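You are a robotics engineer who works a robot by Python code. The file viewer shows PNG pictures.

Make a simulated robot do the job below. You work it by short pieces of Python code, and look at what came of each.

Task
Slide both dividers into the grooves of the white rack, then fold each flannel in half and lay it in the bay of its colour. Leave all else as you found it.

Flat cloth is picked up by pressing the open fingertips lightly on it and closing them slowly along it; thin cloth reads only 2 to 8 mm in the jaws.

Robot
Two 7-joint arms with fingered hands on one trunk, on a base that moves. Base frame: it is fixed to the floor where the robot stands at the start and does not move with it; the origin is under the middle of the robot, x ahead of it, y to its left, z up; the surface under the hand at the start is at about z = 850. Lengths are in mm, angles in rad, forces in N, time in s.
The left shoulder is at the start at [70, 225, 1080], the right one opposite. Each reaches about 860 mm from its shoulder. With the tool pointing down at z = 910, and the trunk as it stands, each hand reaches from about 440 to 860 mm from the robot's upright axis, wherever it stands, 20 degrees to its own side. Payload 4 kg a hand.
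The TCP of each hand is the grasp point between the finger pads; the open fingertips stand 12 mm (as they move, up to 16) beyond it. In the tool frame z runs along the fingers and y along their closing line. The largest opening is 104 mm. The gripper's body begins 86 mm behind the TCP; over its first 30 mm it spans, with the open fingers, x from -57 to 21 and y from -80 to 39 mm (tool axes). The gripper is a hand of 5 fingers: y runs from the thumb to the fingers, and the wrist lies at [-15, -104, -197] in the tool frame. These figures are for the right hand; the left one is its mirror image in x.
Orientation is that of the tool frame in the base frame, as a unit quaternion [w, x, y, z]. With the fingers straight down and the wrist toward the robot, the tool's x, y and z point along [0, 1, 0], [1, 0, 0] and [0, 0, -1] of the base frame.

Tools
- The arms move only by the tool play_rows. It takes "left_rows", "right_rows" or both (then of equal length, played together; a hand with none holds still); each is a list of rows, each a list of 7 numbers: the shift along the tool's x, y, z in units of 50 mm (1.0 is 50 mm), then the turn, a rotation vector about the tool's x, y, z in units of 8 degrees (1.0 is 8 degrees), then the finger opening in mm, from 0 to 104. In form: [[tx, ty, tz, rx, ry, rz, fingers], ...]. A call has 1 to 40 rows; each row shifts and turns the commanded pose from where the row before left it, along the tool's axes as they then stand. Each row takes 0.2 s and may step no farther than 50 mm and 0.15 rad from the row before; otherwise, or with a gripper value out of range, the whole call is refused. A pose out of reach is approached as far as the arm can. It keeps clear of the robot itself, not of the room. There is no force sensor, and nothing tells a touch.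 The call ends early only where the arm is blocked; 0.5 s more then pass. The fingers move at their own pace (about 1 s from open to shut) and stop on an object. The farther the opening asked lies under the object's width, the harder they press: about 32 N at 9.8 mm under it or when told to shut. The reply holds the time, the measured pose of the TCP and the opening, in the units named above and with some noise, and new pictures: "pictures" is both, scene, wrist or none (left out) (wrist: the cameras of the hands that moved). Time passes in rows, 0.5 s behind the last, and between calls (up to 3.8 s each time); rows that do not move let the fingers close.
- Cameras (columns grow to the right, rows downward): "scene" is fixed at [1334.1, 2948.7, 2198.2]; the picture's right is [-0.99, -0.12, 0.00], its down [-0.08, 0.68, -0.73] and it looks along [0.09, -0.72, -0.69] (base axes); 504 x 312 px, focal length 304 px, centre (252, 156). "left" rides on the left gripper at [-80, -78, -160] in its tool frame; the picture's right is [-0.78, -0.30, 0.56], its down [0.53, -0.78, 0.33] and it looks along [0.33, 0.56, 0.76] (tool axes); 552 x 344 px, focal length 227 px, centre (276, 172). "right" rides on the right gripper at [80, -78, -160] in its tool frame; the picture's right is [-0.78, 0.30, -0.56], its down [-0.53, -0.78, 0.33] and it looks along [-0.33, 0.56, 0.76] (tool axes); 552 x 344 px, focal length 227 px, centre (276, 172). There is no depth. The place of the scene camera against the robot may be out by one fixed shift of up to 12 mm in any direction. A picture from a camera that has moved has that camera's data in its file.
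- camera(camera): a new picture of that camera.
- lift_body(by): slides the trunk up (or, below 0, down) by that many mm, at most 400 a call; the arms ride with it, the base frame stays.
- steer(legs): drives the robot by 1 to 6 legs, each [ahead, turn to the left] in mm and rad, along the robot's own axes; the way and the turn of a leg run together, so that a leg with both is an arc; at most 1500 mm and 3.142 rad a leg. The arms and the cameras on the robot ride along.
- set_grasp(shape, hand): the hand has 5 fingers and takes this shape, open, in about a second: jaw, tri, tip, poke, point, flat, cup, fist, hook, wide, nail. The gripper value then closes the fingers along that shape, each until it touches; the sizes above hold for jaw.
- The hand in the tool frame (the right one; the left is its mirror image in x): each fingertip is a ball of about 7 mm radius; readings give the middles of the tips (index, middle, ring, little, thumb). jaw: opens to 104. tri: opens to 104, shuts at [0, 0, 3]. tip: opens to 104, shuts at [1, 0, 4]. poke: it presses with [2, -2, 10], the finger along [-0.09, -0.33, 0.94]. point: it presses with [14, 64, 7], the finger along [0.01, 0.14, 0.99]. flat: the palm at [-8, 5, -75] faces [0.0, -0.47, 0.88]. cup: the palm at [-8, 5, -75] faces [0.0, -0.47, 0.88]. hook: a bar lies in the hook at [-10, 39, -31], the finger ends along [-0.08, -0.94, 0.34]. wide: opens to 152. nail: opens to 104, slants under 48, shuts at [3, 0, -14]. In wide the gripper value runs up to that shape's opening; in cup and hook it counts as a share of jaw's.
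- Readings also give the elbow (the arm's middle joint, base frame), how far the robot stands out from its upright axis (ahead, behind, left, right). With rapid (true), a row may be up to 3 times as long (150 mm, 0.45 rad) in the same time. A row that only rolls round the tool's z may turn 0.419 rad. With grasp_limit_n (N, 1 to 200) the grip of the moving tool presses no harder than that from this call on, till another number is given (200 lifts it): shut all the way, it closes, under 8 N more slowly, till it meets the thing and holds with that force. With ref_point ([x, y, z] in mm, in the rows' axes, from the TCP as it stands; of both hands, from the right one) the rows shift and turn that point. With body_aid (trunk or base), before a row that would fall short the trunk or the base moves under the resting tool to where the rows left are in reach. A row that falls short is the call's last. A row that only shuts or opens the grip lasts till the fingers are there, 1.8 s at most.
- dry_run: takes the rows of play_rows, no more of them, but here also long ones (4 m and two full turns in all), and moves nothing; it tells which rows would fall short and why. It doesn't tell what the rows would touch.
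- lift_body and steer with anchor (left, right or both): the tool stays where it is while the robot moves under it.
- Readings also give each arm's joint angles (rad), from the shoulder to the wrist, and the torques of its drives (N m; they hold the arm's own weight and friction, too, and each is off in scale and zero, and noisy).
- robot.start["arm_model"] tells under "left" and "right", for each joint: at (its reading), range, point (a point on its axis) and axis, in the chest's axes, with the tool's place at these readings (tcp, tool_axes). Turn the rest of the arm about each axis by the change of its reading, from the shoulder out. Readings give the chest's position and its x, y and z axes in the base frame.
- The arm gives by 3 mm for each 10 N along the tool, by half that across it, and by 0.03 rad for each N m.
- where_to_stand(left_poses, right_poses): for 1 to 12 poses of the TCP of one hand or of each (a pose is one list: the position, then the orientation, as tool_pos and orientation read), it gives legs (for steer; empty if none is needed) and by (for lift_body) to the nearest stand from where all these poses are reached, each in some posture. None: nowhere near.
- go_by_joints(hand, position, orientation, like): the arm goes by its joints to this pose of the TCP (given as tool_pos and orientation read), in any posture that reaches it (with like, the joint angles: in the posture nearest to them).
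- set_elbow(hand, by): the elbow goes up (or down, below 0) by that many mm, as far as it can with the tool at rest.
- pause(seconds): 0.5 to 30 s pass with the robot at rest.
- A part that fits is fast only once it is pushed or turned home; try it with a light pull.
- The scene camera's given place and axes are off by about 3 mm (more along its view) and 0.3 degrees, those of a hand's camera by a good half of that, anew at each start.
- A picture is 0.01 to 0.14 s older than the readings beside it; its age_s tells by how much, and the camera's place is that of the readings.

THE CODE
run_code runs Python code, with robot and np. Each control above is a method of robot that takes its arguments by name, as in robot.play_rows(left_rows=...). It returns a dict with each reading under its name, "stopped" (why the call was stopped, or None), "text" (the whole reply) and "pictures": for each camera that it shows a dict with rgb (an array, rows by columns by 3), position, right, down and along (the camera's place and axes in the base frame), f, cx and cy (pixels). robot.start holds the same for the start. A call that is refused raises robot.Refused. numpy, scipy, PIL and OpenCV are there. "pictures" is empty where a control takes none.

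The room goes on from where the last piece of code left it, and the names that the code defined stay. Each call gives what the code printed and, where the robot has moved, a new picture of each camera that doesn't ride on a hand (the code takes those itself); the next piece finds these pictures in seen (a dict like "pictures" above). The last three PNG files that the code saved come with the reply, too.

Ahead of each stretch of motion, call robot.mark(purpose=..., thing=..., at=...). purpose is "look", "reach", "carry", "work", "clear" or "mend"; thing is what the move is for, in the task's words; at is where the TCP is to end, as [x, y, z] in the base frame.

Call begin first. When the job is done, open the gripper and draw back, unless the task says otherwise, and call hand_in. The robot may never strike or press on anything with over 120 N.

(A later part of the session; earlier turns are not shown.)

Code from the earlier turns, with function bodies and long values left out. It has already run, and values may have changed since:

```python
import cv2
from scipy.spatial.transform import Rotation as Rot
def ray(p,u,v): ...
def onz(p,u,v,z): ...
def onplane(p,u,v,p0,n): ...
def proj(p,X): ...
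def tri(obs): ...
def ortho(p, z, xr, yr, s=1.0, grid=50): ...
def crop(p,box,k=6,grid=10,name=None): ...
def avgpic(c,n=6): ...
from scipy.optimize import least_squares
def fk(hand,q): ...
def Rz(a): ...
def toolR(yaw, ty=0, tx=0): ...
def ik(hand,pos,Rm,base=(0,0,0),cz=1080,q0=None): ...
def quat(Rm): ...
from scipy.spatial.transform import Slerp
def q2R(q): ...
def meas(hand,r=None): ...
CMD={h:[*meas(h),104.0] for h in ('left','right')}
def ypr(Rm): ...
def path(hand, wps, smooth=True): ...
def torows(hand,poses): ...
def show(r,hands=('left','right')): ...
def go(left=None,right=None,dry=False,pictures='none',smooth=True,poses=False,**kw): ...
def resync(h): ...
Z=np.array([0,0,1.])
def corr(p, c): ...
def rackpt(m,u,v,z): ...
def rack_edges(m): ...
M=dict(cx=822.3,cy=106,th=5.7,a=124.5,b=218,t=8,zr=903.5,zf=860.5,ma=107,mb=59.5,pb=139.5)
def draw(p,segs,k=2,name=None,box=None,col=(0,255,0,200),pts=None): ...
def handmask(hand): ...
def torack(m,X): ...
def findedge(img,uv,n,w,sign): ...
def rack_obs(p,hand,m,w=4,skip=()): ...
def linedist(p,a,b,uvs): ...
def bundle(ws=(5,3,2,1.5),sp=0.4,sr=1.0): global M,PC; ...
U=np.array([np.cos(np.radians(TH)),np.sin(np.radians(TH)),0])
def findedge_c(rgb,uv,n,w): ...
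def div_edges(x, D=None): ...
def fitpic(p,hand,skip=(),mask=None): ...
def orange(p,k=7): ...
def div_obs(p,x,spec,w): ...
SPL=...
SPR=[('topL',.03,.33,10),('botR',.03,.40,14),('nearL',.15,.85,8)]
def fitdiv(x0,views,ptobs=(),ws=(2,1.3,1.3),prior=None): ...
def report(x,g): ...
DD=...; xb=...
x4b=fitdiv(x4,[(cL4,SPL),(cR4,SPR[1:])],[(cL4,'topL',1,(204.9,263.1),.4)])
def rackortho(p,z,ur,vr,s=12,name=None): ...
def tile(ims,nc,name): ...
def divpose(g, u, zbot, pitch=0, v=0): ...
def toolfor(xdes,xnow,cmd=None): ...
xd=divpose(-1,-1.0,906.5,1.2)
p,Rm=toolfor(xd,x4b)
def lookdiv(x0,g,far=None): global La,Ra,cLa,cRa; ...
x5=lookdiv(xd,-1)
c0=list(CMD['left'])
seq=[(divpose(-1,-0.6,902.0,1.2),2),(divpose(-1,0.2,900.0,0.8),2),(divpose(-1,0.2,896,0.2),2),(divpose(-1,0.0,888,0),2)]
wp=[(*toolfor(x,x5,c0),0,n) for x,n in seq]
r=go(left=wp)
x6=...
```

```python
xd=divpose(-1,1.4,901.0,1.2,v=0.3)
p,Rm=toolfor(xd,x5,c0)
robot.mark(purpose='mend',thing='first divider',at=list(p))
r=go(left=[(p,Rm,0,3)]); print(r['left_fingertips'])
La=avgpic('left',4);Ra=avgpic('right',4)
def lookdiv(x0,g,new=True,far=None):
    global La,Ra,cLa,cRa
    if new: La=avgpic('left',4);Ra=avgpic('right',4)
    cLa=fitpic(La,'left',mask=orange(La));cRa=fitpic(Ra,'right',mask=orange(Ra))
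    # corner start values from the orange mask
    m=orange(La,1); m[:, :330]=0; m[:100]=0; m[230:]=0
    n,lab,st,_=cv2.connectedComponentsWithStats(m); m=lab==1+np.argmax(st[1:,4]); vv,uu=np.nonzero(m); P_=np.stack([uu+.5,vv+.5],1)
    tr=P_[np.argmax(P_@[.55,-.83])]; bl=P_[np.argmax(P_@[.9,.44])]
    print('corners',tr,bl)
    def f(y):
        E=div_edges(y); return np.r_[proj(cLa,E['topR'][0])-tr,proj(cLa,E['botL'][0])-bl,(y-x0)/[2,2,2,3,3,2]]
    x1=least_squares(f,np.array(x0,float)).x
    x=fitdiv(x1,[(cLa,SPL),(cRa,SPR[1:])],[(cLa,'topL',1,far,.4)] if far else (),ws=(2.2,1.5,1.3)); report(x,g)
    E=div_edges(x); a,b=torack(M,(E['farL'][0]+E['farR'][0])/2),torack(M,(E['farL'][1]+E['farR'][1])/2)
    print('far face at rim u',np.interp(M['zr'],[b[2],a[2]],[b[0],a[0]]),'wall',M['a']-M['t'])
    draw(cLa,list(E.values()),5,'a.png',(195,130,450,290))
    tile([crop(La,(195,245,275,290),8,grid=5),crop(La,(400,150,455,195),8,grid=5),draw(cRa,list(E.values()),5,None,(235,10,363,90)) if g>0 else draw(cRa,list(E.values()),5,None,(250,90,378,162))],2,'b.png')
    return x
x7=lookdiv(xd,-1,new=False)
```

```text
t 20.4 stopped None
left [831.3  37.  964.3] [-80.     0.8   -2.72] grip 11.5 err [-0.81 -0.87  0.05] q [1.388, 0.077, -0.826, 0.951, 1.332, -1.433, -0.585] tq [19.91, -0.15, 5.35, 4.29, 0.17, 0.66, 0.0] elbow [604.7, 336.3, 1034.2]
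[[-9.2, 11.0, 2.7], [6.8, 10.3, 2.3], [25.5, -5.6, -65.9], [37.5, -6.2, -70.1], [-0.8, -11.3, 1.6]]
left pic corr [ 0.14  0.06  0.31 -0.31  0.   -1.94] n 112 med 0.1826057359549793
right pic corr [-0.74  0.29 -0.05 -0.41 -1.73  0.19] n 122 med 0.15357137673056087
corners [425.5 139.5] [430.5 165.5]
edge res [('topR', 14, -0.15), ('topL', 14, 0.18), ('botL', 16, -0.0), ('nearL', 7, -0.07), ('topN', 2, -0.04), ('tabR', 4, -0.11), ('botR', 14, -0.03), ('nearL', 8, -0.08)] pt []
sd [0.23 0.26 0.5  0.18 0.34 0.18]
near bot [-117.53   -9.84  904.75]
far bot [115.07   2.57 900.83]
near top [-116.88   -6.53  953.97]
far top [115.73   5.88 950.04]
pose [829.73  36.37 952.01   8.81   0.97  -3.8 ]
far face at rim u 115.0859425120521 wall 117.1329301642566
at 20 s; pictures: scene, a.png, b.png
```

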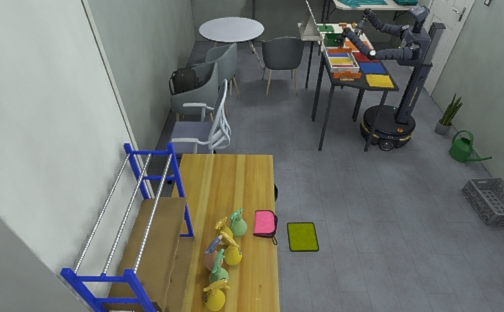

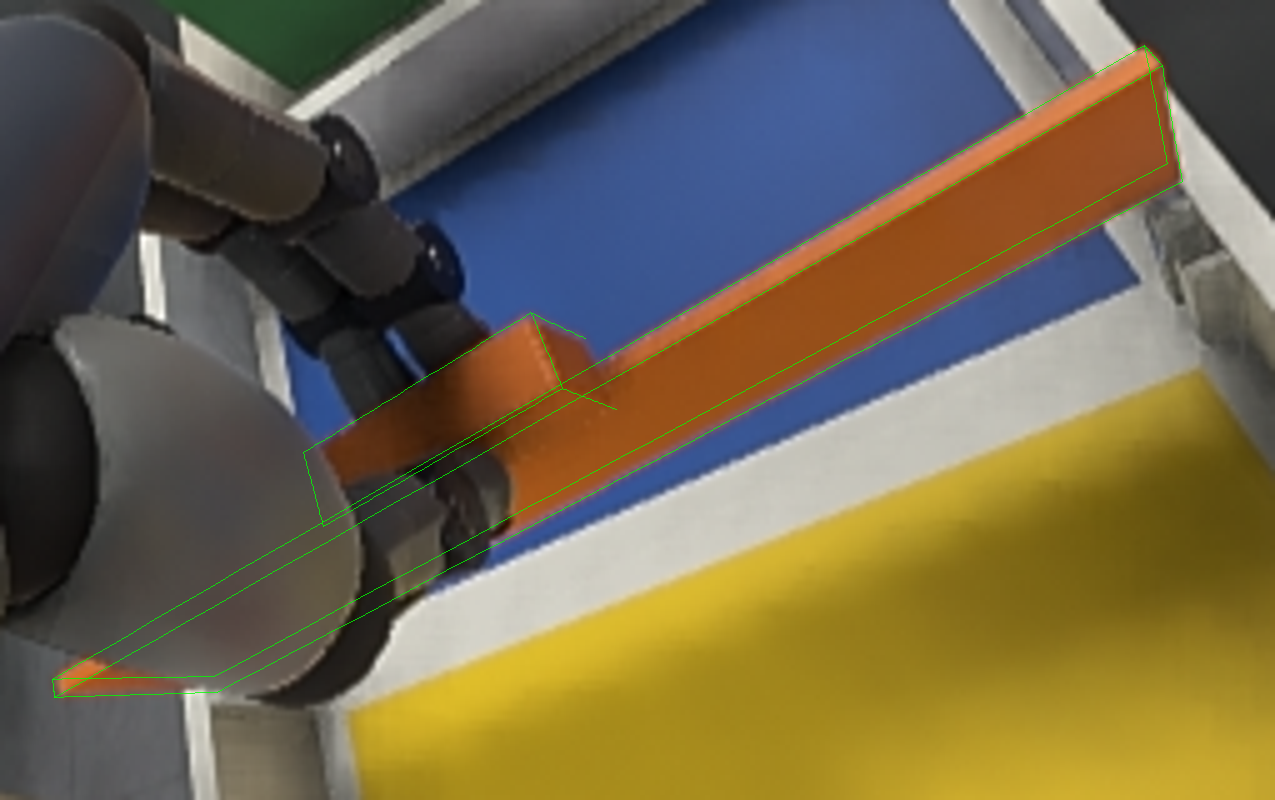

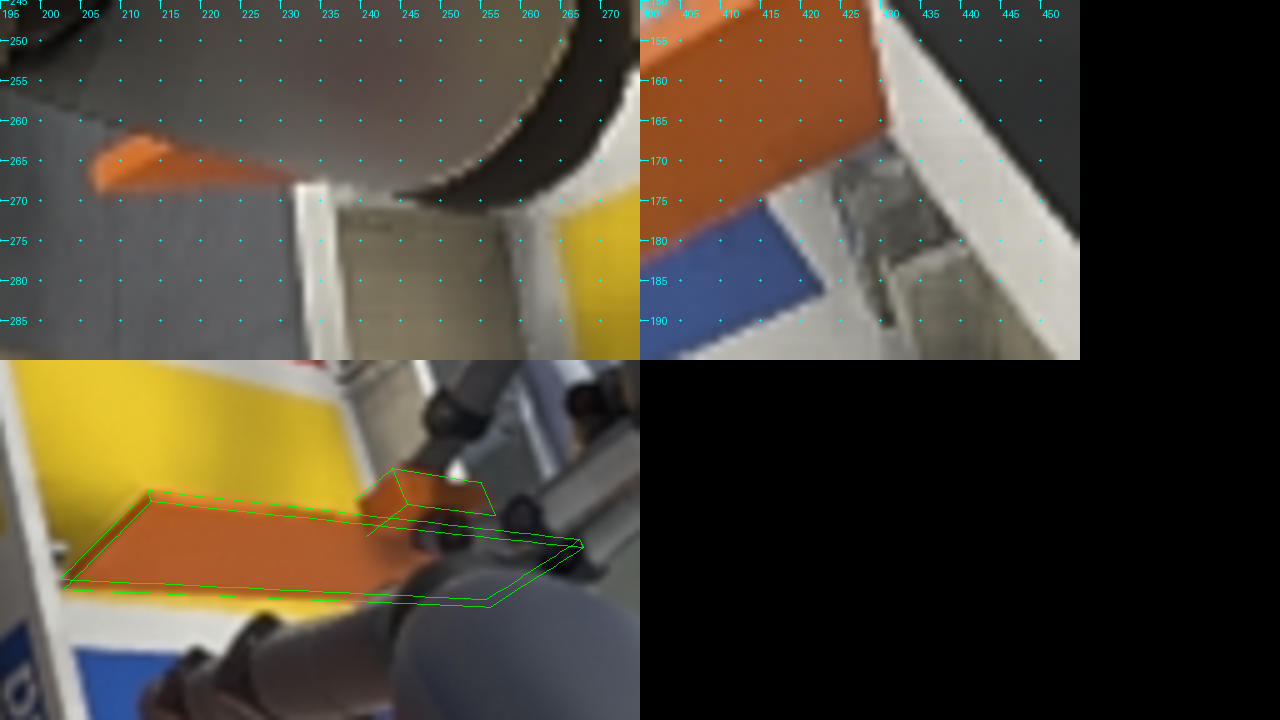

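```python
x7=lookdiv(x7,-1,new=False,far=(206.9,269.0))
xd=divpose(-1,0.6,900.8,1.5)
p,Rm=toolfor(xd,x7); print(p,ypr(Rm))
robot.mark(purpose='mend',thing='first divider',at=list(p))
r=go(left=[(p,Rm,0,4)]); print(r['left_fingertips'])
x8=lookdiv(xd,-1)
```

```text
left pic corr [ 0.14  0.06  0.31 -0.31  0.   -1.94] n 112 med 0.1826057359549793
right pic corr [-0.74  0.29 -0.05 -0.41 -1.73  0.19] n 122 med 0.15357137673056087
corners [425.5 139.5] [430.5 165.5]
edge res [('topR', 14, -0.18), ('topL', 14, 0.16), ('botL', 16, 0.0), ('nearL', 8, -0.02), ('topN', 2, -0.28), ('tabR', 4, -0.06), ('botR', 14, -0.08), ('nearL', 8, -0.1)] pt [-0.41  0.15]
sd [0.19 0.17 0.27 0.11 0.19 0.18]
near bot [-117.65   -9.75  904.97]
far bot [114.95   2.05 899.6 ]
near top [-116.69   -6.45  954.18]
far top [115.92   5.35 948.81]
pose [829.94  36.16 951.49   8.66   1.32  -3.77]
far face at rim u 114.99428454751431 wall 117.1329301642566
[834.53  37.7  962.92] [-83.07   0.58   1.24]
t 21.7 stopped None
left [835.5  37.4 962.9] [-83.13   0.76   1.1 ] grip 11.4 err [ 0.97 -0.3  -0.02] q [1.438, 0.023, -0.845, 0.824, 1.339, -1.482, -0.675] tq [20.35, -0.22, 4.99, 4.3, 0.19, 0.66, -0.05] elbow [603.3, 315.4, 1050.2]
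[[-8.3, 11.7, 2.8], [10.1, 11.9, 1.0], [25.5, -5.6, -65.9], [37.5, -6.2, -70.1], [-0.8, -11.3, 1.6]]
left pic corr [-0.65  0.42  0.4  -0.62 -1.47 -1.32] n 107 med 0.19227348514094444
right pic corr [-0.77  0.35 -0.12 -0.4  -1.75  0.11] n 125 med 0.15011873907516815
corners [414.5 131.5] [423.5 157.5]
edge res [('topR', 14, -0.2), ('topL', 14, 0.15), ('botL', 14, -0.03), ('nearL', 7, -0.14), ('tabR', 4, -0.1), ('botR', 14, -0.06), ('nearL', 8, -0.2)] pt []
sd [0.3  0.29 0.65 0.22 0.45 0.21]
near bot [-114.73   -8.31  903.94]
far bot [117.24  11.66 895.96]
near top [-112.97   -9.04  953.23]
far top [119.    10.93 945.25]
pose [833.17  37.99 949.24  10.67   1.96   1.02]
far face at rim u 117.45016700659811 wall 117.1329301642566
at 22 s; pictures: scene, a.png, b.png
```

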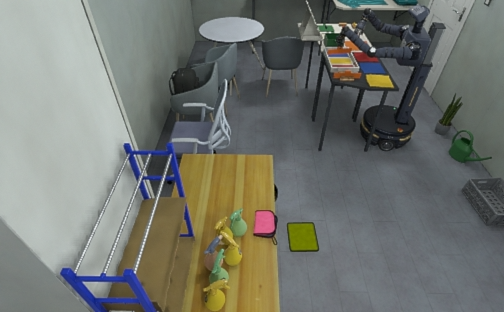

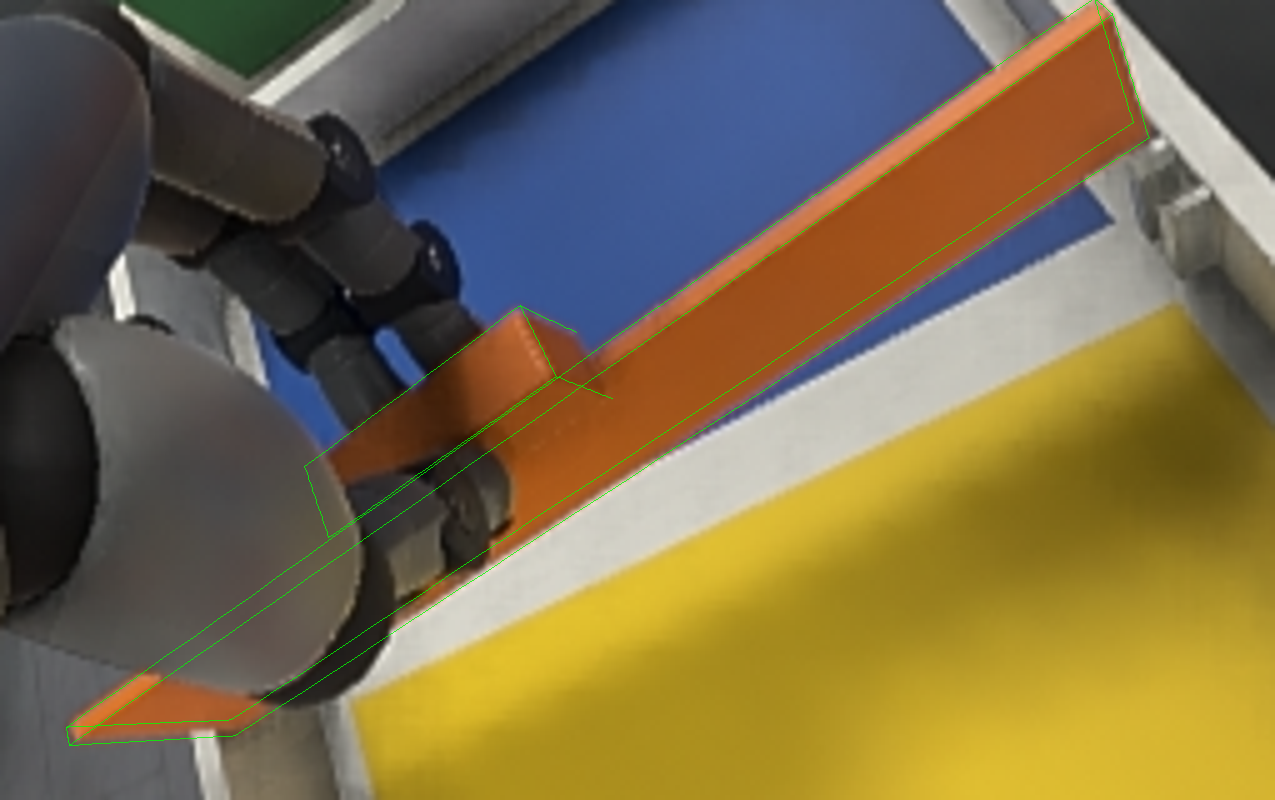

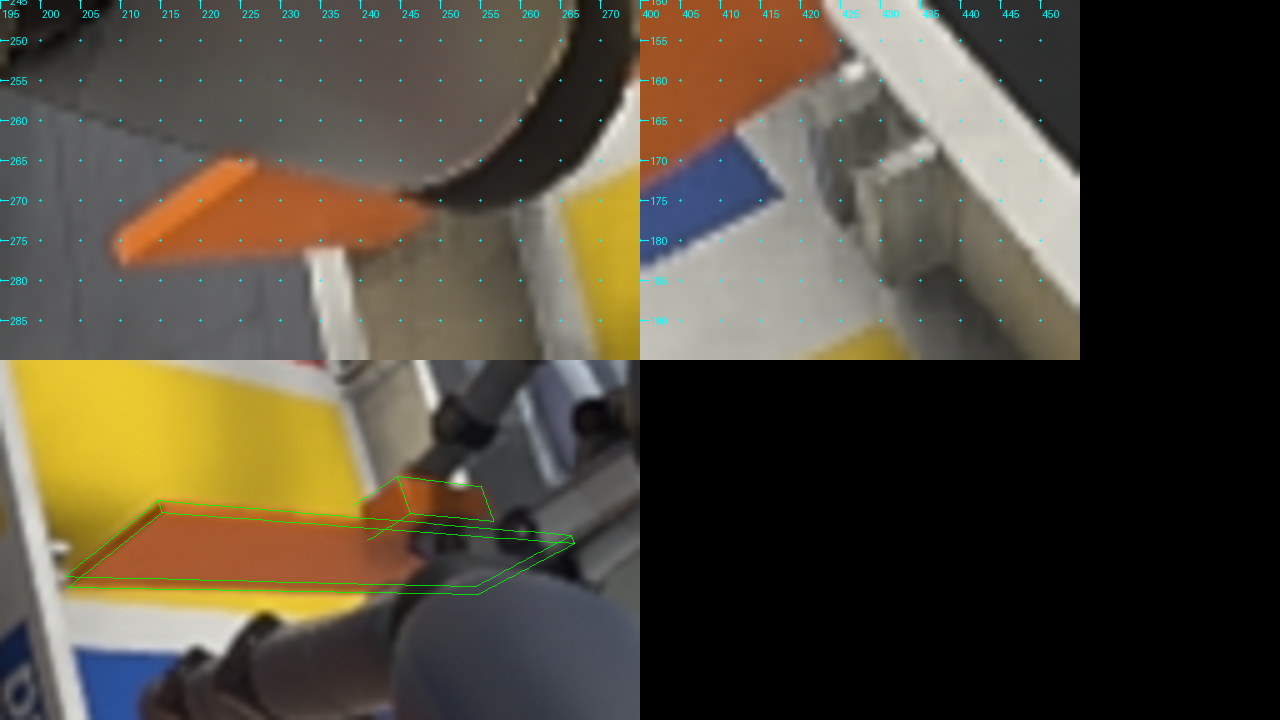

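```python
x8=lookdiv(x8,-1,new=False,far=(210.0,278.1))
xd=divpose(-1,-1.3,911.0,3.0)
p,Rm=toolfor(xd,x8); print(p,ypr(Rm))
pc=CMD['left'][0]
robot.mark(purpose='mend',thing='first divider',at=list(p))
r=go(left=[(pc+Z*10-U*1.5,None,0,2),(p,Rm,0,4)]); print(r['left_fingertips'])
x9=lookdiv(xd,-1)
```

```text
left pic corr [-0.65  0.42  0.4  -0.62 -1.47 -1.32] n 107 med 0.19227348514094444
right pic corr [-0.77  0.35 -0.12 -0.4  -1.75  0.11] n 125 med 0.15011873907516815
corners [414.5 131.5] [423.5 157.5]
edge res [('topR', 14, -0.2), ('topL', 14, 0.13), ('botL', 14, -0.04), ('nearL', 7, -0.04), ('topN', 2, -0.15), ('tabR', 4, -0.09), ('botR', 14, -0.13), ('nearL', 8, -0.28)] pt [-0.22  0.42]
sd [0.18 0.17 0.28 0.12 0.2  0.2 ]
near bot [-114.97   -8.18  904.2 ]
far bot [117.01  10.85 894.31]
near top [-112.81   -8.91  953.48]
far top [119.17  10.12 943.59]
pose [833.37  37.67 948.53  10.44   2.43   1.05]
far face at rim u 117.33268580095834 wall 117.1329301642566
[832.82  37.09 974.64] [-87.71   0.08   0.16]
t 23.4 stopped None
left [831.7  36.9 974.6] [-87.71   0.12   0.34] grip 11.5 err [-1.12 -0.19 -0.04] q [1.471, -0.002, -0.82, 0.75, 1.381, -1.524, -0.773] tq [20.39, -0.08, 4.41, 4.09, 0.28, 0.62, -0.03] elbow [604.6, 308.9, 1060.2]
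[[-8.1, 10.8, 3.5], [11.2, 10.0, 2.3], [25.5, -5.6, -65.9], [37.5, -6.2, -70.1], [-0.1, -10.9, 1.9]]
left pic corr [-0.46 -1.41 -0.78  1.68 -1.37 -1.84] n 111 med 0.1589091322120879
right pic corr [-0.75  0.37 -0.16 -0.33 -1.75  0.28] n 127 med 0.1452745319325972
corners [416.5 134.5] [421.5 161.5]
edge res [('topR', 14, -0.18), ('topL', 14, 0.21), ('botL', 16, 0.0), ('nearL', 7, -0.04), ('topN', 2, 0.03), ('tabR', 4, -0.13), ('botR', 14, -0.01), ('nearL', 8, 0.0)] pt []
sd [0.22 0.25 0.5  0.17 0.35 0.18]
near bot [-115.9     0.33  914.96]
far bot [117.01  -0.75 910.12]
near top [-114.88    0.67  964.27]
far top [118.04  -0.42 959.44]
pose [831.82  37.03 961.86   5.48   1.19  -0.39]
far face at rim u 117.01137592718504 wall 117.1329301642566
at 23 s; pictures: scene, a.png, b.png
```

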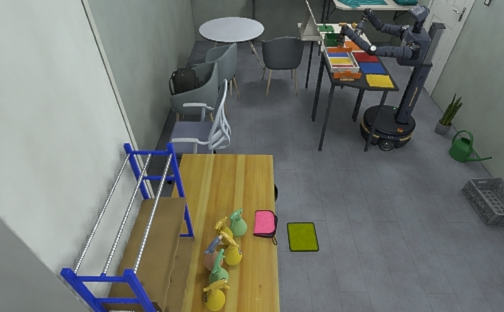

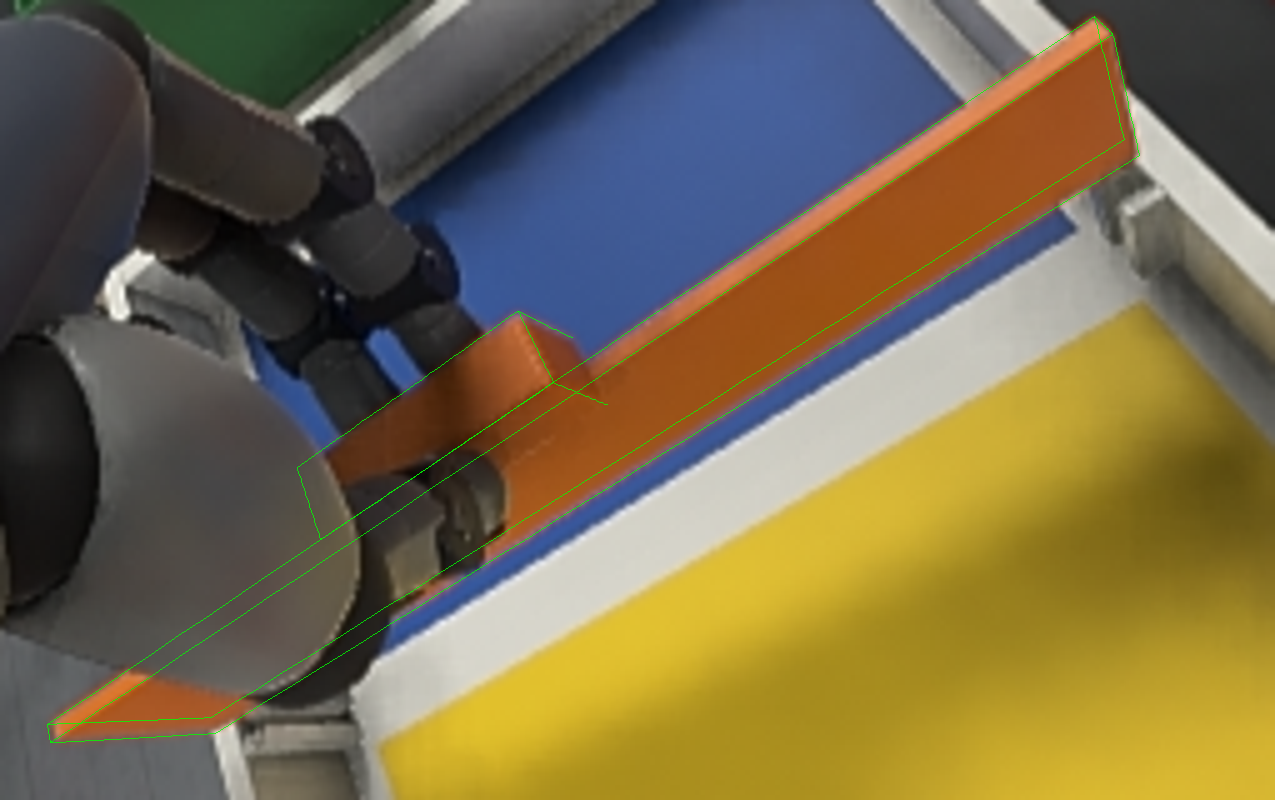

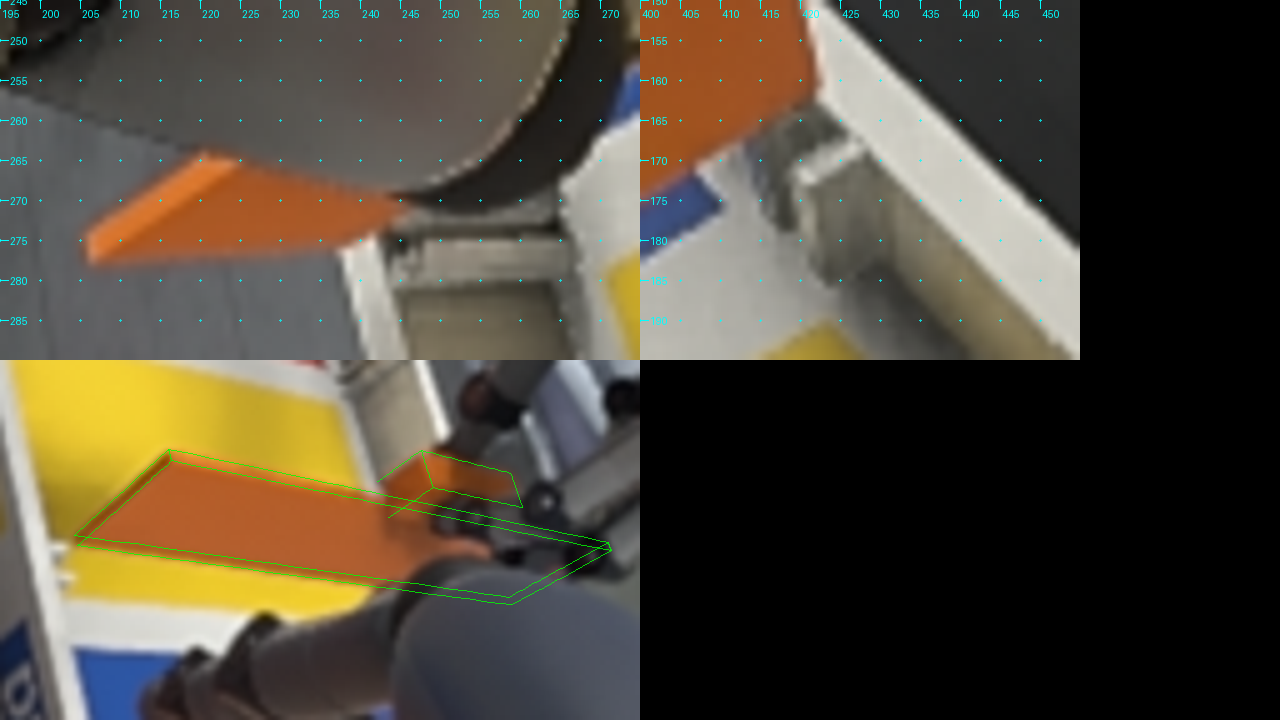

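```python
x9=lookdiv(x9,-1,new=False,far=(206.3,278.2))
c0=list(CMD['left'])
seq=[(divpose(-1,-1.5,908.5,2.4),2),(divpose(-1,-1.2,902.5,2.6),2),(divpose(-1,0.0,900.0,2.6),2)]
wp=[(*toolfor(x,x9,c0),0,n) for x,n in seq]
robot.mark(purpose='work',thing='first divider',at=list(wp[-1][0]))
r=go(left=wp); print(r['left_fingertips'])
x10=lookdiv(seq[-1][0],-1)
```

```text
left pic corr [-0.46 -1.41 -0.78  1.68 -1.37 -1.84] n 111 med 0.1589091322120879
right pic corr [-0.75  0.37 -0.16 -0.33 -1.75  0.28] n 127 med 0.1452745319325972
corners [416.5 134.5] [421.5 161.5]
edge res [('topR', 14, -0.22), ('topL', 14, 0.19), ('botL', 16, 0.01), ('nearL', 7, 0.07), ('topN', 2, -0.08), ('tabR', 4, -0.01), ('botR', 14, -0.06), ('nearL', 8, -0.04)] pt [-0.54  0.01]
sd [0.19 0.16 0.26 0.11 0.19 0.18]
near bot [-116.13    0.39  915.24]
far bot [116.74  -1.15 908.66]
near top [-114.74    0.71  964.54]
far top [118.13  -0.83 957.97]
pose [831.96  36.86 961.26   5.37   1.62  -0.39]
far face at rim u 116.7397080218447 wall 117.1329301642566
t 25.1 stopped None
left [833.4  35.3 962.7] [-87.13  -0.68   0.36] grip 0.2 err [-0.19 -1.84  0.06] q [1.456, -0.009, -0.82, 0.731, 1.375, -1.511, -0.778] tq [20.3, -0.11, 4.46, 4.47, 0.3, 0.47, -0.02] elbow [602.7, 305.7, 1059.1]
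[[-7.6, 3.7, 4.3], [8.8, 5.3, 3.5], [25.5, -6.9, -56.2], [35.8, -7.5, -61.8], [1.1, -3.3, 3.4]]
left pic corr [-0.22 -0.35 -0.18 -0.39 -1.02 -1.25] n 105 med 0.16928927405691496
right pic corr [-0.73  0.31 -0.08 -0.3  -1.83  0.13] n 132 med 0.14851760643529843
corners [457.5 217.5] [461.5 229.5]
edge res [('topR', 13, 0.02), ('nearL', 8, 0.02), ('topN', 2, 0.02), ('tabR', 3, 0.23), ('botR', 3, -0.14), ('nearL', 2, -0.77)] pt []
sd [0.18 0.31 1.15 0.24 0.27 1.34]
near bot [-104.07   53.01  912.76]
far bot [101.3  -54.99 891.97]
near top [-95.87  59.33 960.99]
far top [109.5  -48.68 940.2 ]
pose [836.51  42.73 950.6  -21.99   5.12 -10.99]
far face at rim u 102.95763829299152 wall 117.1329301642566
at 26 s; pictures: scene, a.png, b.png
```

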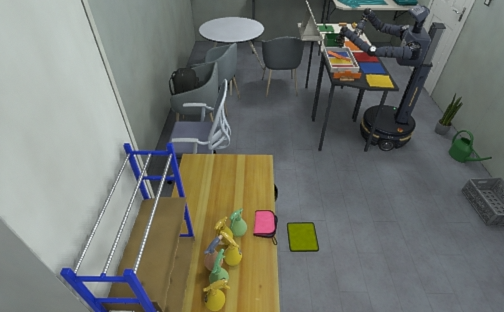

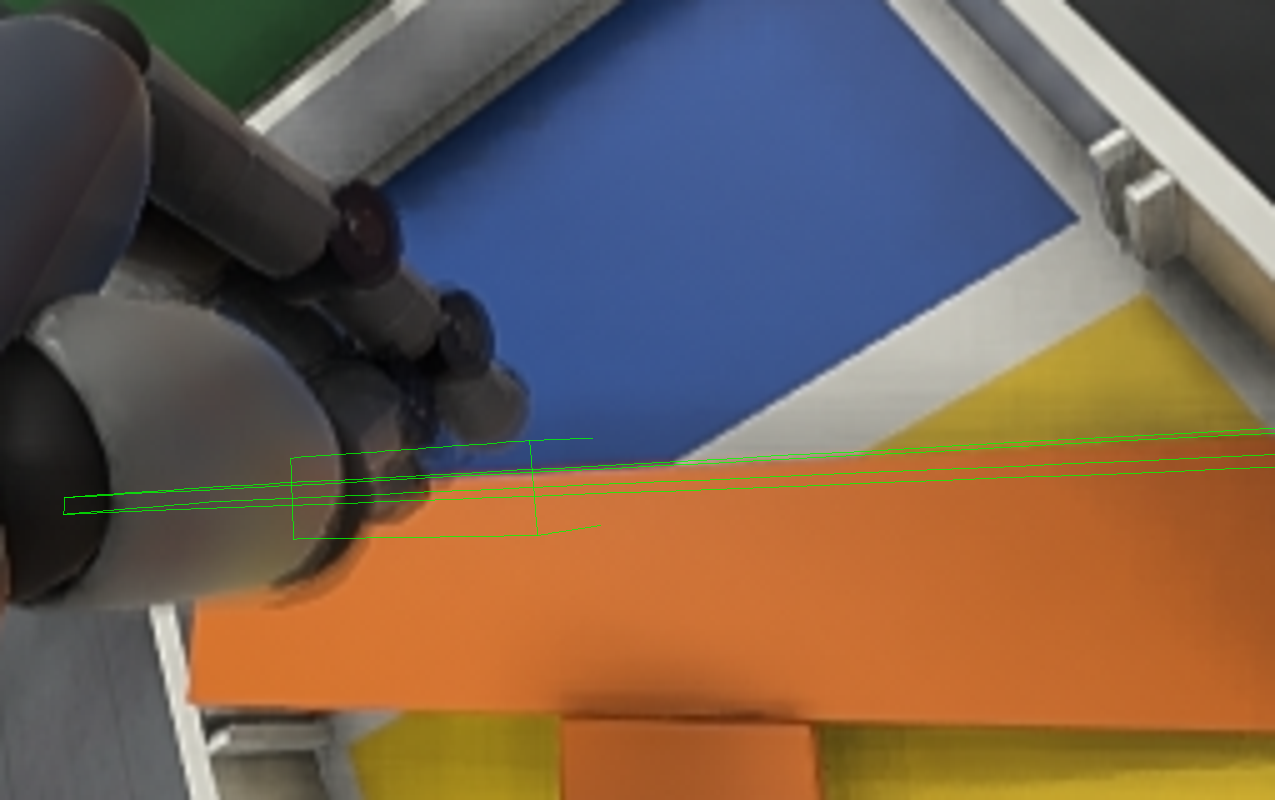

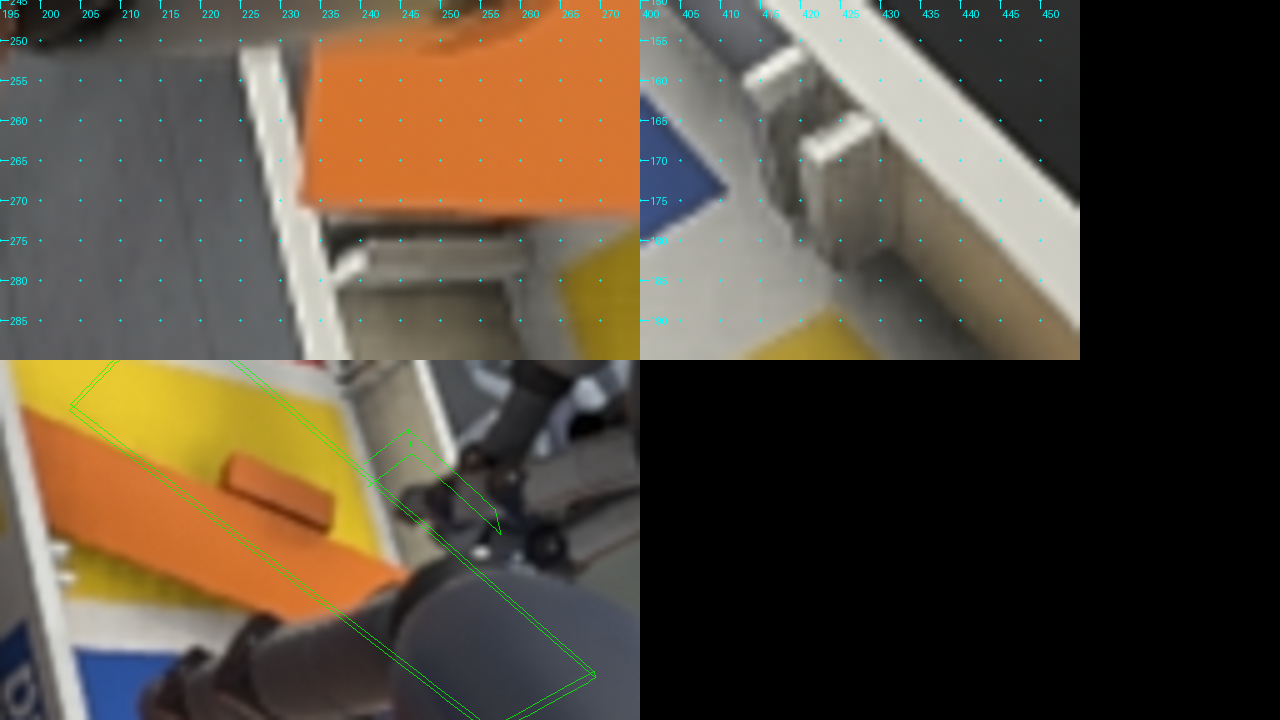

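```python
La=avgpic('left',4);Ra=avgpic('right',4)
crop(La,(180,100,552,344),3,grid=10,name='a.png')
crop(Ra,(230,60,370,170),8,grid=5,name='b.png')
Sa=avgpic('scene',4);crop(Sa,(315,25,405,100),10,grid=0,name='c.png')
```

```text
at 26 s; pictures: a.png, b.png, c.png
```

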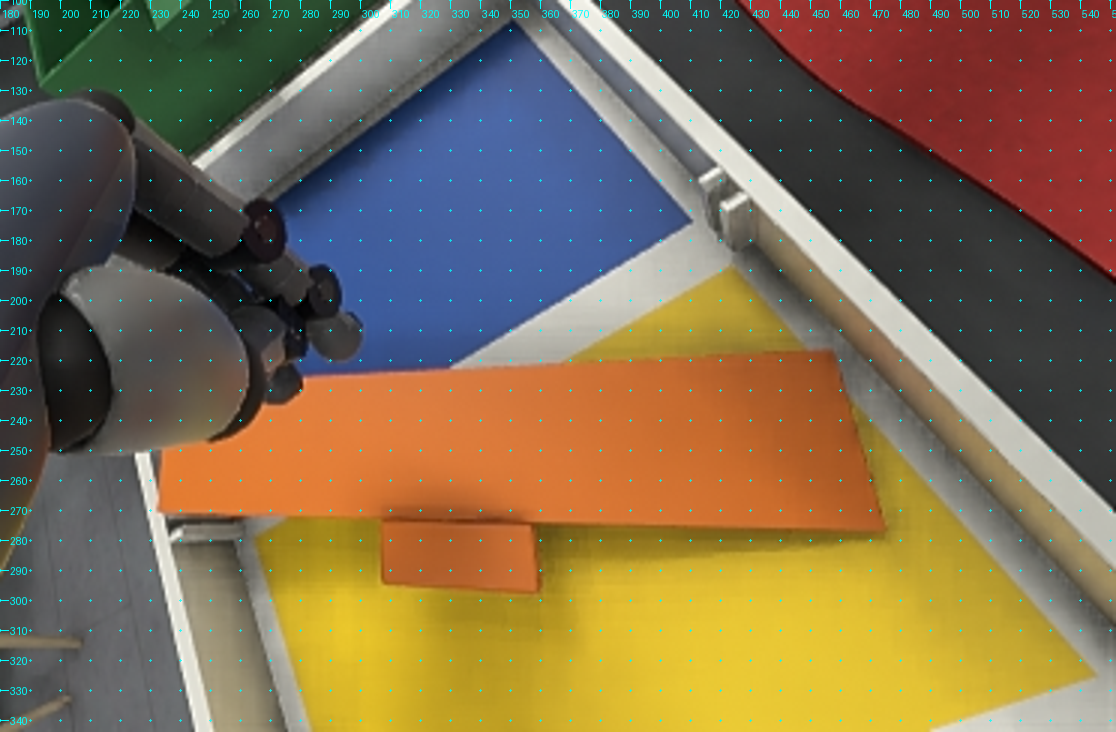

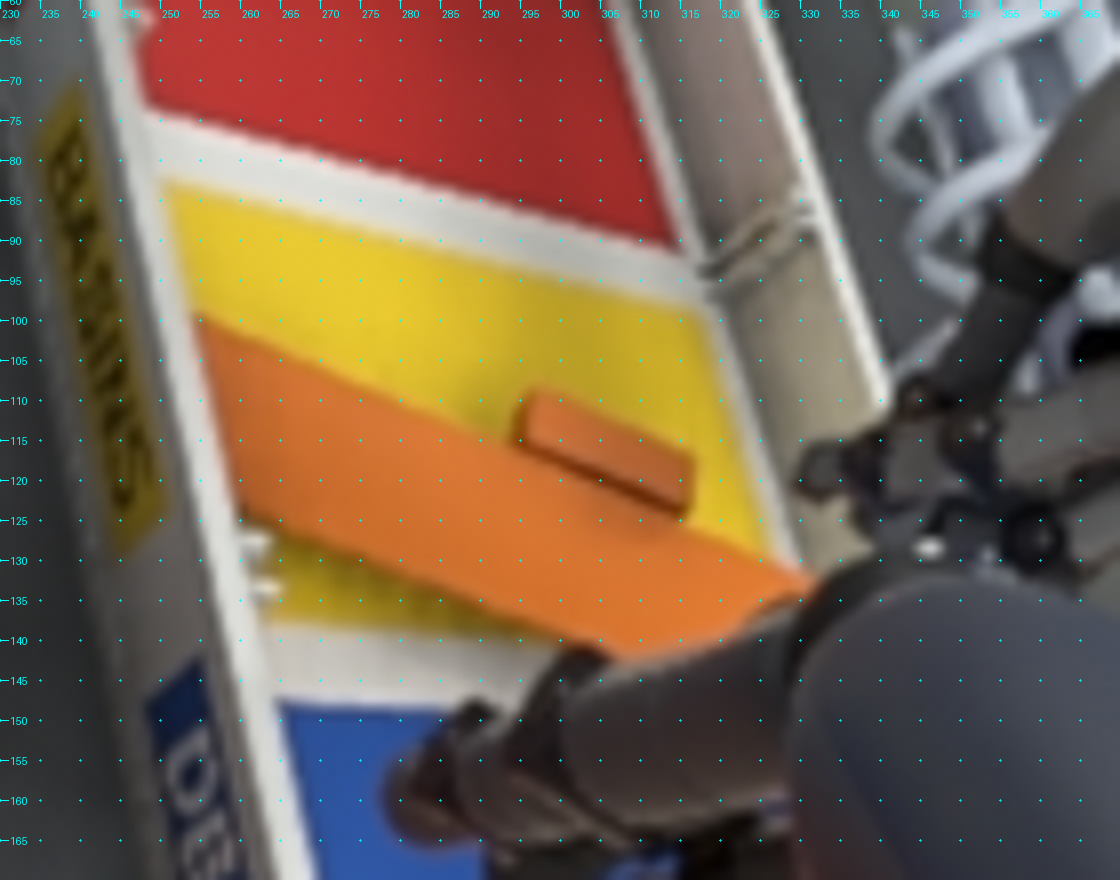

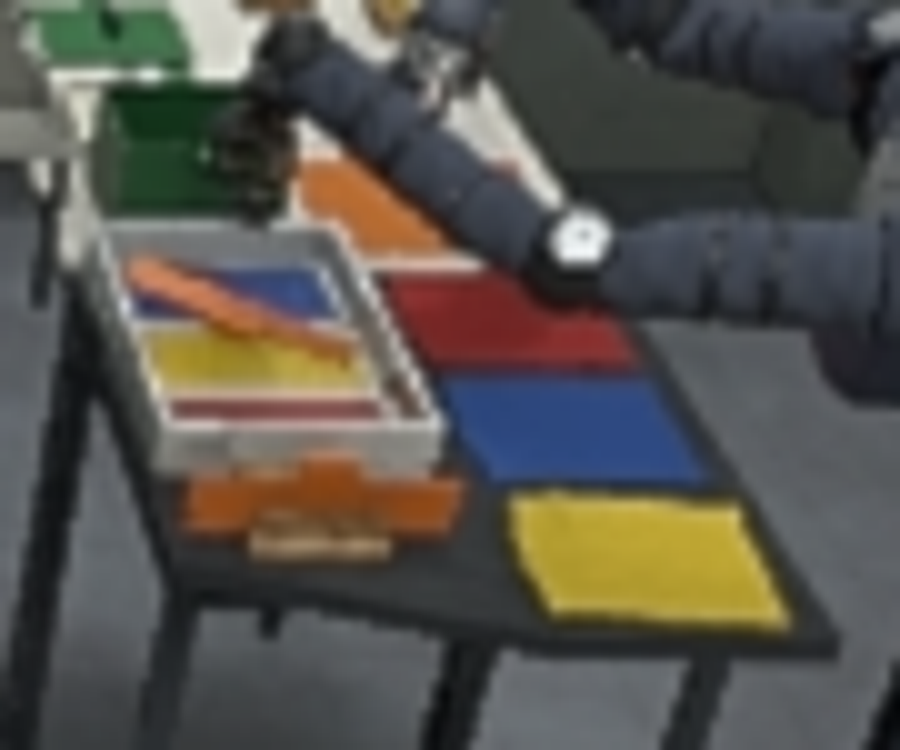

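```python
cLa=fitpic(La,'left',mask=orange(La));cRa=fitpic(Ra,'right',mask=orange(Ra))
SPF=[('botR',.03,.6,14),('topR',.03,.33,8),('topR',.68,.97,8),('nearR',.1,.9,8),('farR',.1,.4,4),('tabR',.1,.9,6),('tabnearR',.2,.8,3)]
xf=fitdiv([830,70,885,-20,-10,-85],[(cLa,SPF),(cRa,[('botR',.15,.45,8),('topL',.15,.35,6)])],
  [(cLa,'botR',0,(458,216.5),.7),(cLa,'topR',0,(475,277),.7),(cLa,'topR',1,(232.3,270),.7),(cLa,'tabR',1,(307,294.5),.7),(cLa,'tabR',0,(359.5,297.5),.7),(cRa,'tabR',0,(296.8,108.2),1),(cRa,'tabR',1,(317,117),1)],ws=(1.8,1.3))
print(xf); E=div_edges(xf)
for k in ('botR','botL','topR','topL','tabR','tabL'): print(k,torack(M,E[k][0]),torack(M,E[k][1]))
Rf=Rot.from_euler('ZYX',xf[3:],degrees=True).as_matrix(); print(Rf.T)
draw(cLa,list(E.values()),4,'a.png',(200,150,500,320))
draw(cRa,list(E.values()),8,'b.png',(230,60,370,170))
```

```text
left pic corr [-0.22 -0.34 -0.17 -0.4  -1.03 -1.21] n 105 med 0.16448006648415614
right pic corr [-0.72  0.32 -0.08 -0.31 -1.82  0.13] n 132 med 0.14425487779234203
edge res [('botR', 14, 0.35), ('topR', 15, -0.14), ('nearR', 8, 0.1), ('farR', 4, -0.12), ('tabR', 2, -1.24), ('tabnearR', 3, 0.03), ('botR', 8, 0.39), ('topL', 6, -1.02)] pt [-0.16 -0.09  1.53 -0.33 -0.29  1.13 -0.38 -1.26 -0.36 -1.11  0.25 -0.28  0.48  0.12]
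sd [0.17 0.12 0.48 0.08 0.27 0.88]
[838.57  80.61 883.84 -19.09 -10.26 -89.19]
botR [-112.29  -24.41  864.28] [  95.75 -120.72  905.76]
botL [-111.65  -24.65  860.53] [  96.39 -120.96  902.01]
topR [-91.68  20.4  864.97] [116.36 -75.91 906.45]
topL [-91.04  20.16 861.22] [117.   -76.15 902.7 ]
tabR [ -2.5   -0.07 886.43] [ 41.38 -20.39 895.18]
tabL [ -0.22  -0.92 873.02] [ 43.66 -21.23 881.77]
[[ 0.93 -0.32  0.18]
 [ 0.17 -0.04 -0.98]
 [ 0.32  0.95  0.01]]
at 26 s; pictures: a.png, b.png
```

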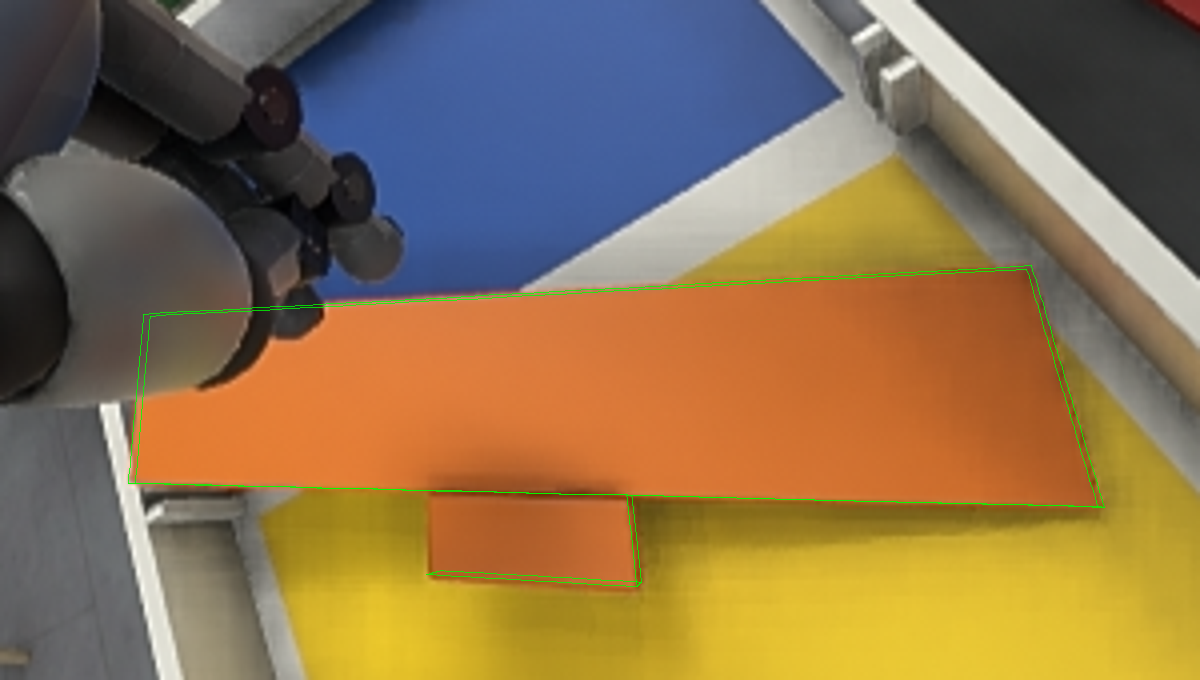

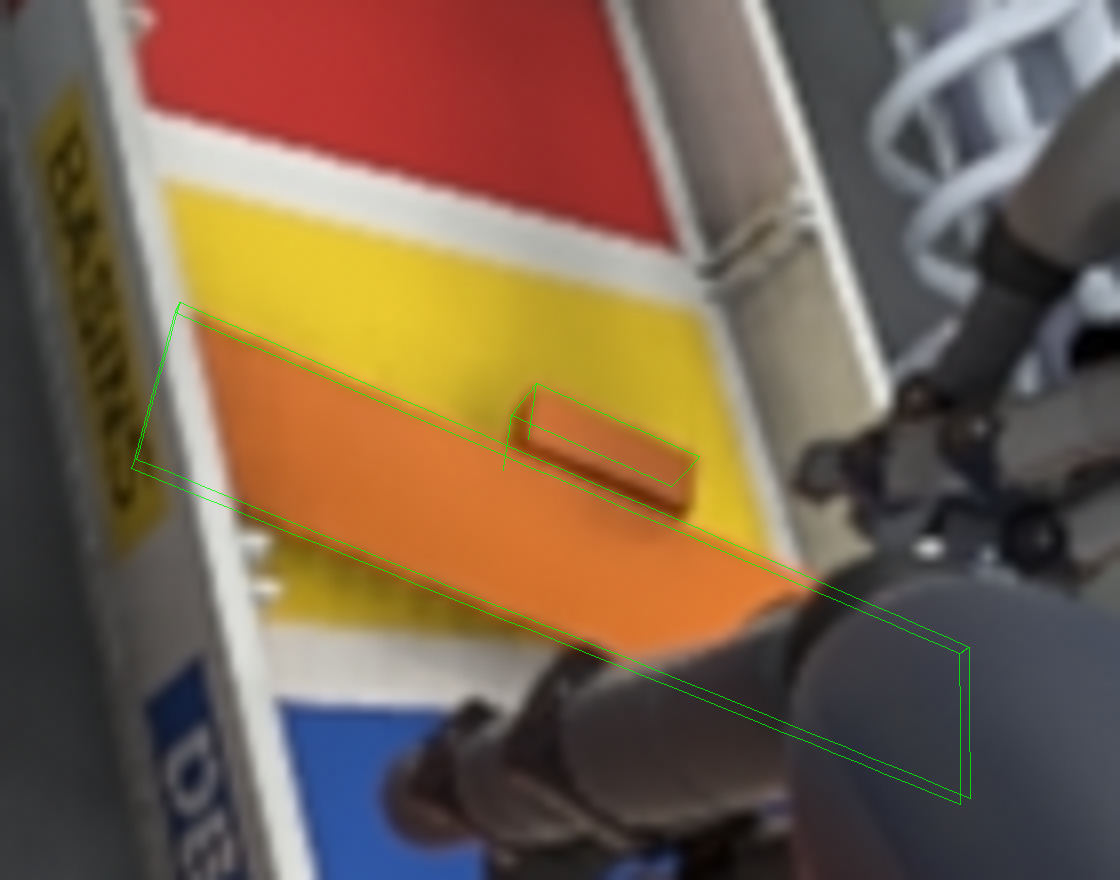

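```python
def endgrip(x,phi,h=11.0):
    Rd=Rot.from_euler('ZYX',x[3:],degrees=True).as_matrix(); f=np.radians(phi)
    y=Rd[:,0]; z=np.cos(f)*Rd[:,1]-np.sin(f)*Rd[:,2]; Rt=np.stack([np.cross(y,z),y,z],1)
    return x[:3]+Rd[:,2]*h-z*4,Rt
pg,Rg=endgrip(xf,50); print(pg,ypr(Rg))
BASE=(187,139,-0.099)
for nm,(p,Rm) in dict(pick=(pg,Rg),g1=endgrip(divpose(1,0,910),50),g1b=endgrip(divpose(1,0,860),50),g2=endgrip(divpose(-1,0,910),50),g2v=endgrip(divpose(-1,0,910),90),d2=endgrip(xb,90),d2b=endgrip(xb,110),g2c=endgrip(divpose(-1,0,860),110)).items():
    q,e,mg=ik('left',p,Rm,BASE,1080); print(nm,p,q,round(e,1),round(mg,2))
pre=pg-Rg[:,2]*45
rr=go(left=[(pre+Z*25,toolR(-50,0,0)@Rot.from_euler('Y',-25,degrees=True).as_matrix(),60,6),(pre,Rg,76,6),(pg,Rg,76,3)],dry=True)
print(Rg.T, (toolR(-50,0,0)@Rot.from_euler('Y',-25,degrees=True).as_matrix()).T)
```

```text
[842.69  94.03 886.56] [-30.74 -48.14 -15.47]
pick [842.69  94.03 886.56] [ 0.92  0.48 -0.79  1.41  1.37 -0.77  0.47] 0.0 0.88
g1 [816.35 174.85 973.39] [ 1.96  0.04 -2.01  1.25  1.26 -1.72  1.05] 0.0 0.29
g1b [816.35 174.85 923.39] [ 1.88  0.03 -2.04  1.26  1.21 -1.68  1.13] 0.0 0.32
g2 [830.52  34.19 973.39] [ 1.68 -0.4  -1.57  0.55  0.76 -1.8   0.75] 11.1 0.0
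g2v [830.27  36.75 974.33] [ 1.68  0.06 -1.44  1.18  1.   -1.57  1.28] 0.0 0.44
d2 [796.63 447.35 929.15] [ 1.05  1.09 -0.75  1.82  0.96 -1.48  0.74] 0.0 0.53
d2b [796.5  448.71 928.89] [ 0.81  1.18 -0.52  1.77  1.23 -1.21  0.72] 0.0 0.74
g2c [830.13  38.11 924.09] [ 1.42  0.26 -1.28  1.46  0.82 -1.36  1.46] 0.0 0.65
every row is in reach
left fingertips at the last pose, as now bent (base frame): [[837.0, 87.0, 893.0], [841.0, 103.0, 880.0], [854.0, 157.0, 907.0], [856.0, 168.0, 902.0], [852.0, 92.0, 891.0]]
[[ 0.34  0.57 -0.74]
 [ 0.93 -0.32  0.18]
 [-0.14 -0.75 -0.64]] [[ 0.69  0.58 -0.42]
 [ 0.64 -0.77  0.  ]
 [-0.32 -0.27 -0.91]]
at 26 s; pictures: scene
```

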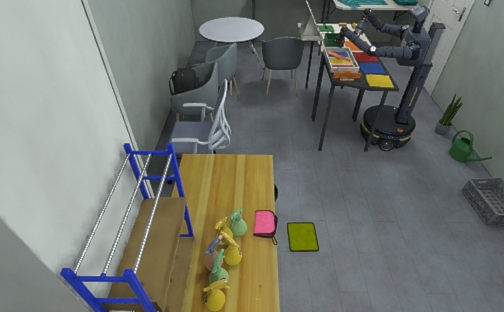

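```python
robot.mark(purpose='mend',thing='first divider',at=list(pre))
r=robot.set_grasp(shape='tip',hand='left'); print(r['left_fingertips']); CMD['left'][2]=104
mid=(CMD['left'][0]+pre)/2+Z*14
Rm=Slerp([0,1],Rot.from_matrix([CMD['left'][1],Rg]))(0.5).as_matrix()
r=go(left=[(mid,Rm,88,6),(pre,Rg,76,6)]); print(r['left_fingertips'])
Lb=avgpic('left',4);Rb=avgpic('right',4)
cLb=fitpic(Lb,'left',mask=orange(Lb));cRb=fitpic(Rb,'right',mask=orange(Rb))
draw(cLb,list(div_edges(xf).values()),2,'a.png')
crop(Lb,(230,150,390,300),7,grid=5,name='b.png')
```

```text
[[-1.7, 52.3, 4.5], [9.2, -3.9, -46.8], [25.5, -6.9, -56.2], [36.1, -8.1, -64.9], [-0.2, -52.2, 2.9]]
t 30.8 stopped stopped in row 12 (left hand): the arm was blocked; the commanded pose is now the measured one
left [852.  118.2 945.5] [-38.48 -43.17 -19.29] grip 73.8 err [ 3.12 -9.73 30.  ] q [0.977, 0.452, -0.634, 1.382, 1.41, -0.974, 0.302] tq [16.95, 1.4, 6.05, 4.73, 0.13, 0.96, -0.11] elbow [547.6, 465.3, 927.9]
clock: 30.8
left_tool_pos: [852.0, 118.2, 945.5]
left_orientation: [0.298, 0.799, 0.454, -0.259]
left_grip_width: 73.8
left_shape: tip
left_fingertips: [[-1.1, 44.4, 3.9], [9.2, -3.9, -46.8], [25.5, -6.9, -56.2], [35.9, -9.5, -62.0], [0.3, -46.4, 3.4]]
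left_joint angles: [0.977, 0.452, -0.634, 1.382, 1.41, -0.974, 0.302]
left_joint torques: [16.95, 1.4, 6.05, 4.73, 0.13, 0.96, -0.11]
left_elbow: [547.6, 465.3, 927.9]
right_tool_pos: [640.9, -131.5, 1011.1]
right_orientation: [0.002, 0.26, 0.966, -0.001]
right_grip_width: 103.7
right_shape: jaw
right_fingertips: [[6.5, 57.8, 2.7], [-11.0, 59.0, 4.6], [-27.9, 59.0, 0.0], [-43.3, 56.8, -18.9], [0.3, -58.7, 1.7]]
right_joint angles: [1.18, 0.946, -0.614, 1.874, 1.723, -1.616, -0.271]
right_joint torques: [10.0, 5.22, 5.66, 0.03, 0.58, 0.74, 0.29]
right_elbow: [403.4, -366.7, 1019.2]
left joints allow a turn about the tool's z of: [1.222, -2.269]
trunk travel left (down, up): [-576.0, 364.0]
robot x, y, heading: [190.2, 136.7, -0.095]
stands out: [720.0, 270.0, 437.0, 568.0]
chest position: [187.3, 138.6, 1081.7]
chest axes: [[0.995, -0.0997, 0.0002], [0.0997, 0.995, 0.0015], [-0.0003, -0.0015, 1.0]]
stopped in row 12 (left hand): the arm was blocked; the commanded pose is now the measured one
[[-1.1, 44.4, 3.9], [9.2, -3.9, -46.8], [25.5, -6.9, -56.2], [35.9, -9.5, -62.0], [0.3, -46.4, 3.4]]
left pic corr [ 1.02 -0.68  0.56  0.46  0.55 -1.6 ] n 127 med 0.14852485400743376
right pic corr [ 0.12 -0.58 -0.19  1.87 -0.24 -0.32] n 133 med 0.18147450927537534
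at 31 s; pictures: scene, a.png, b.png
```

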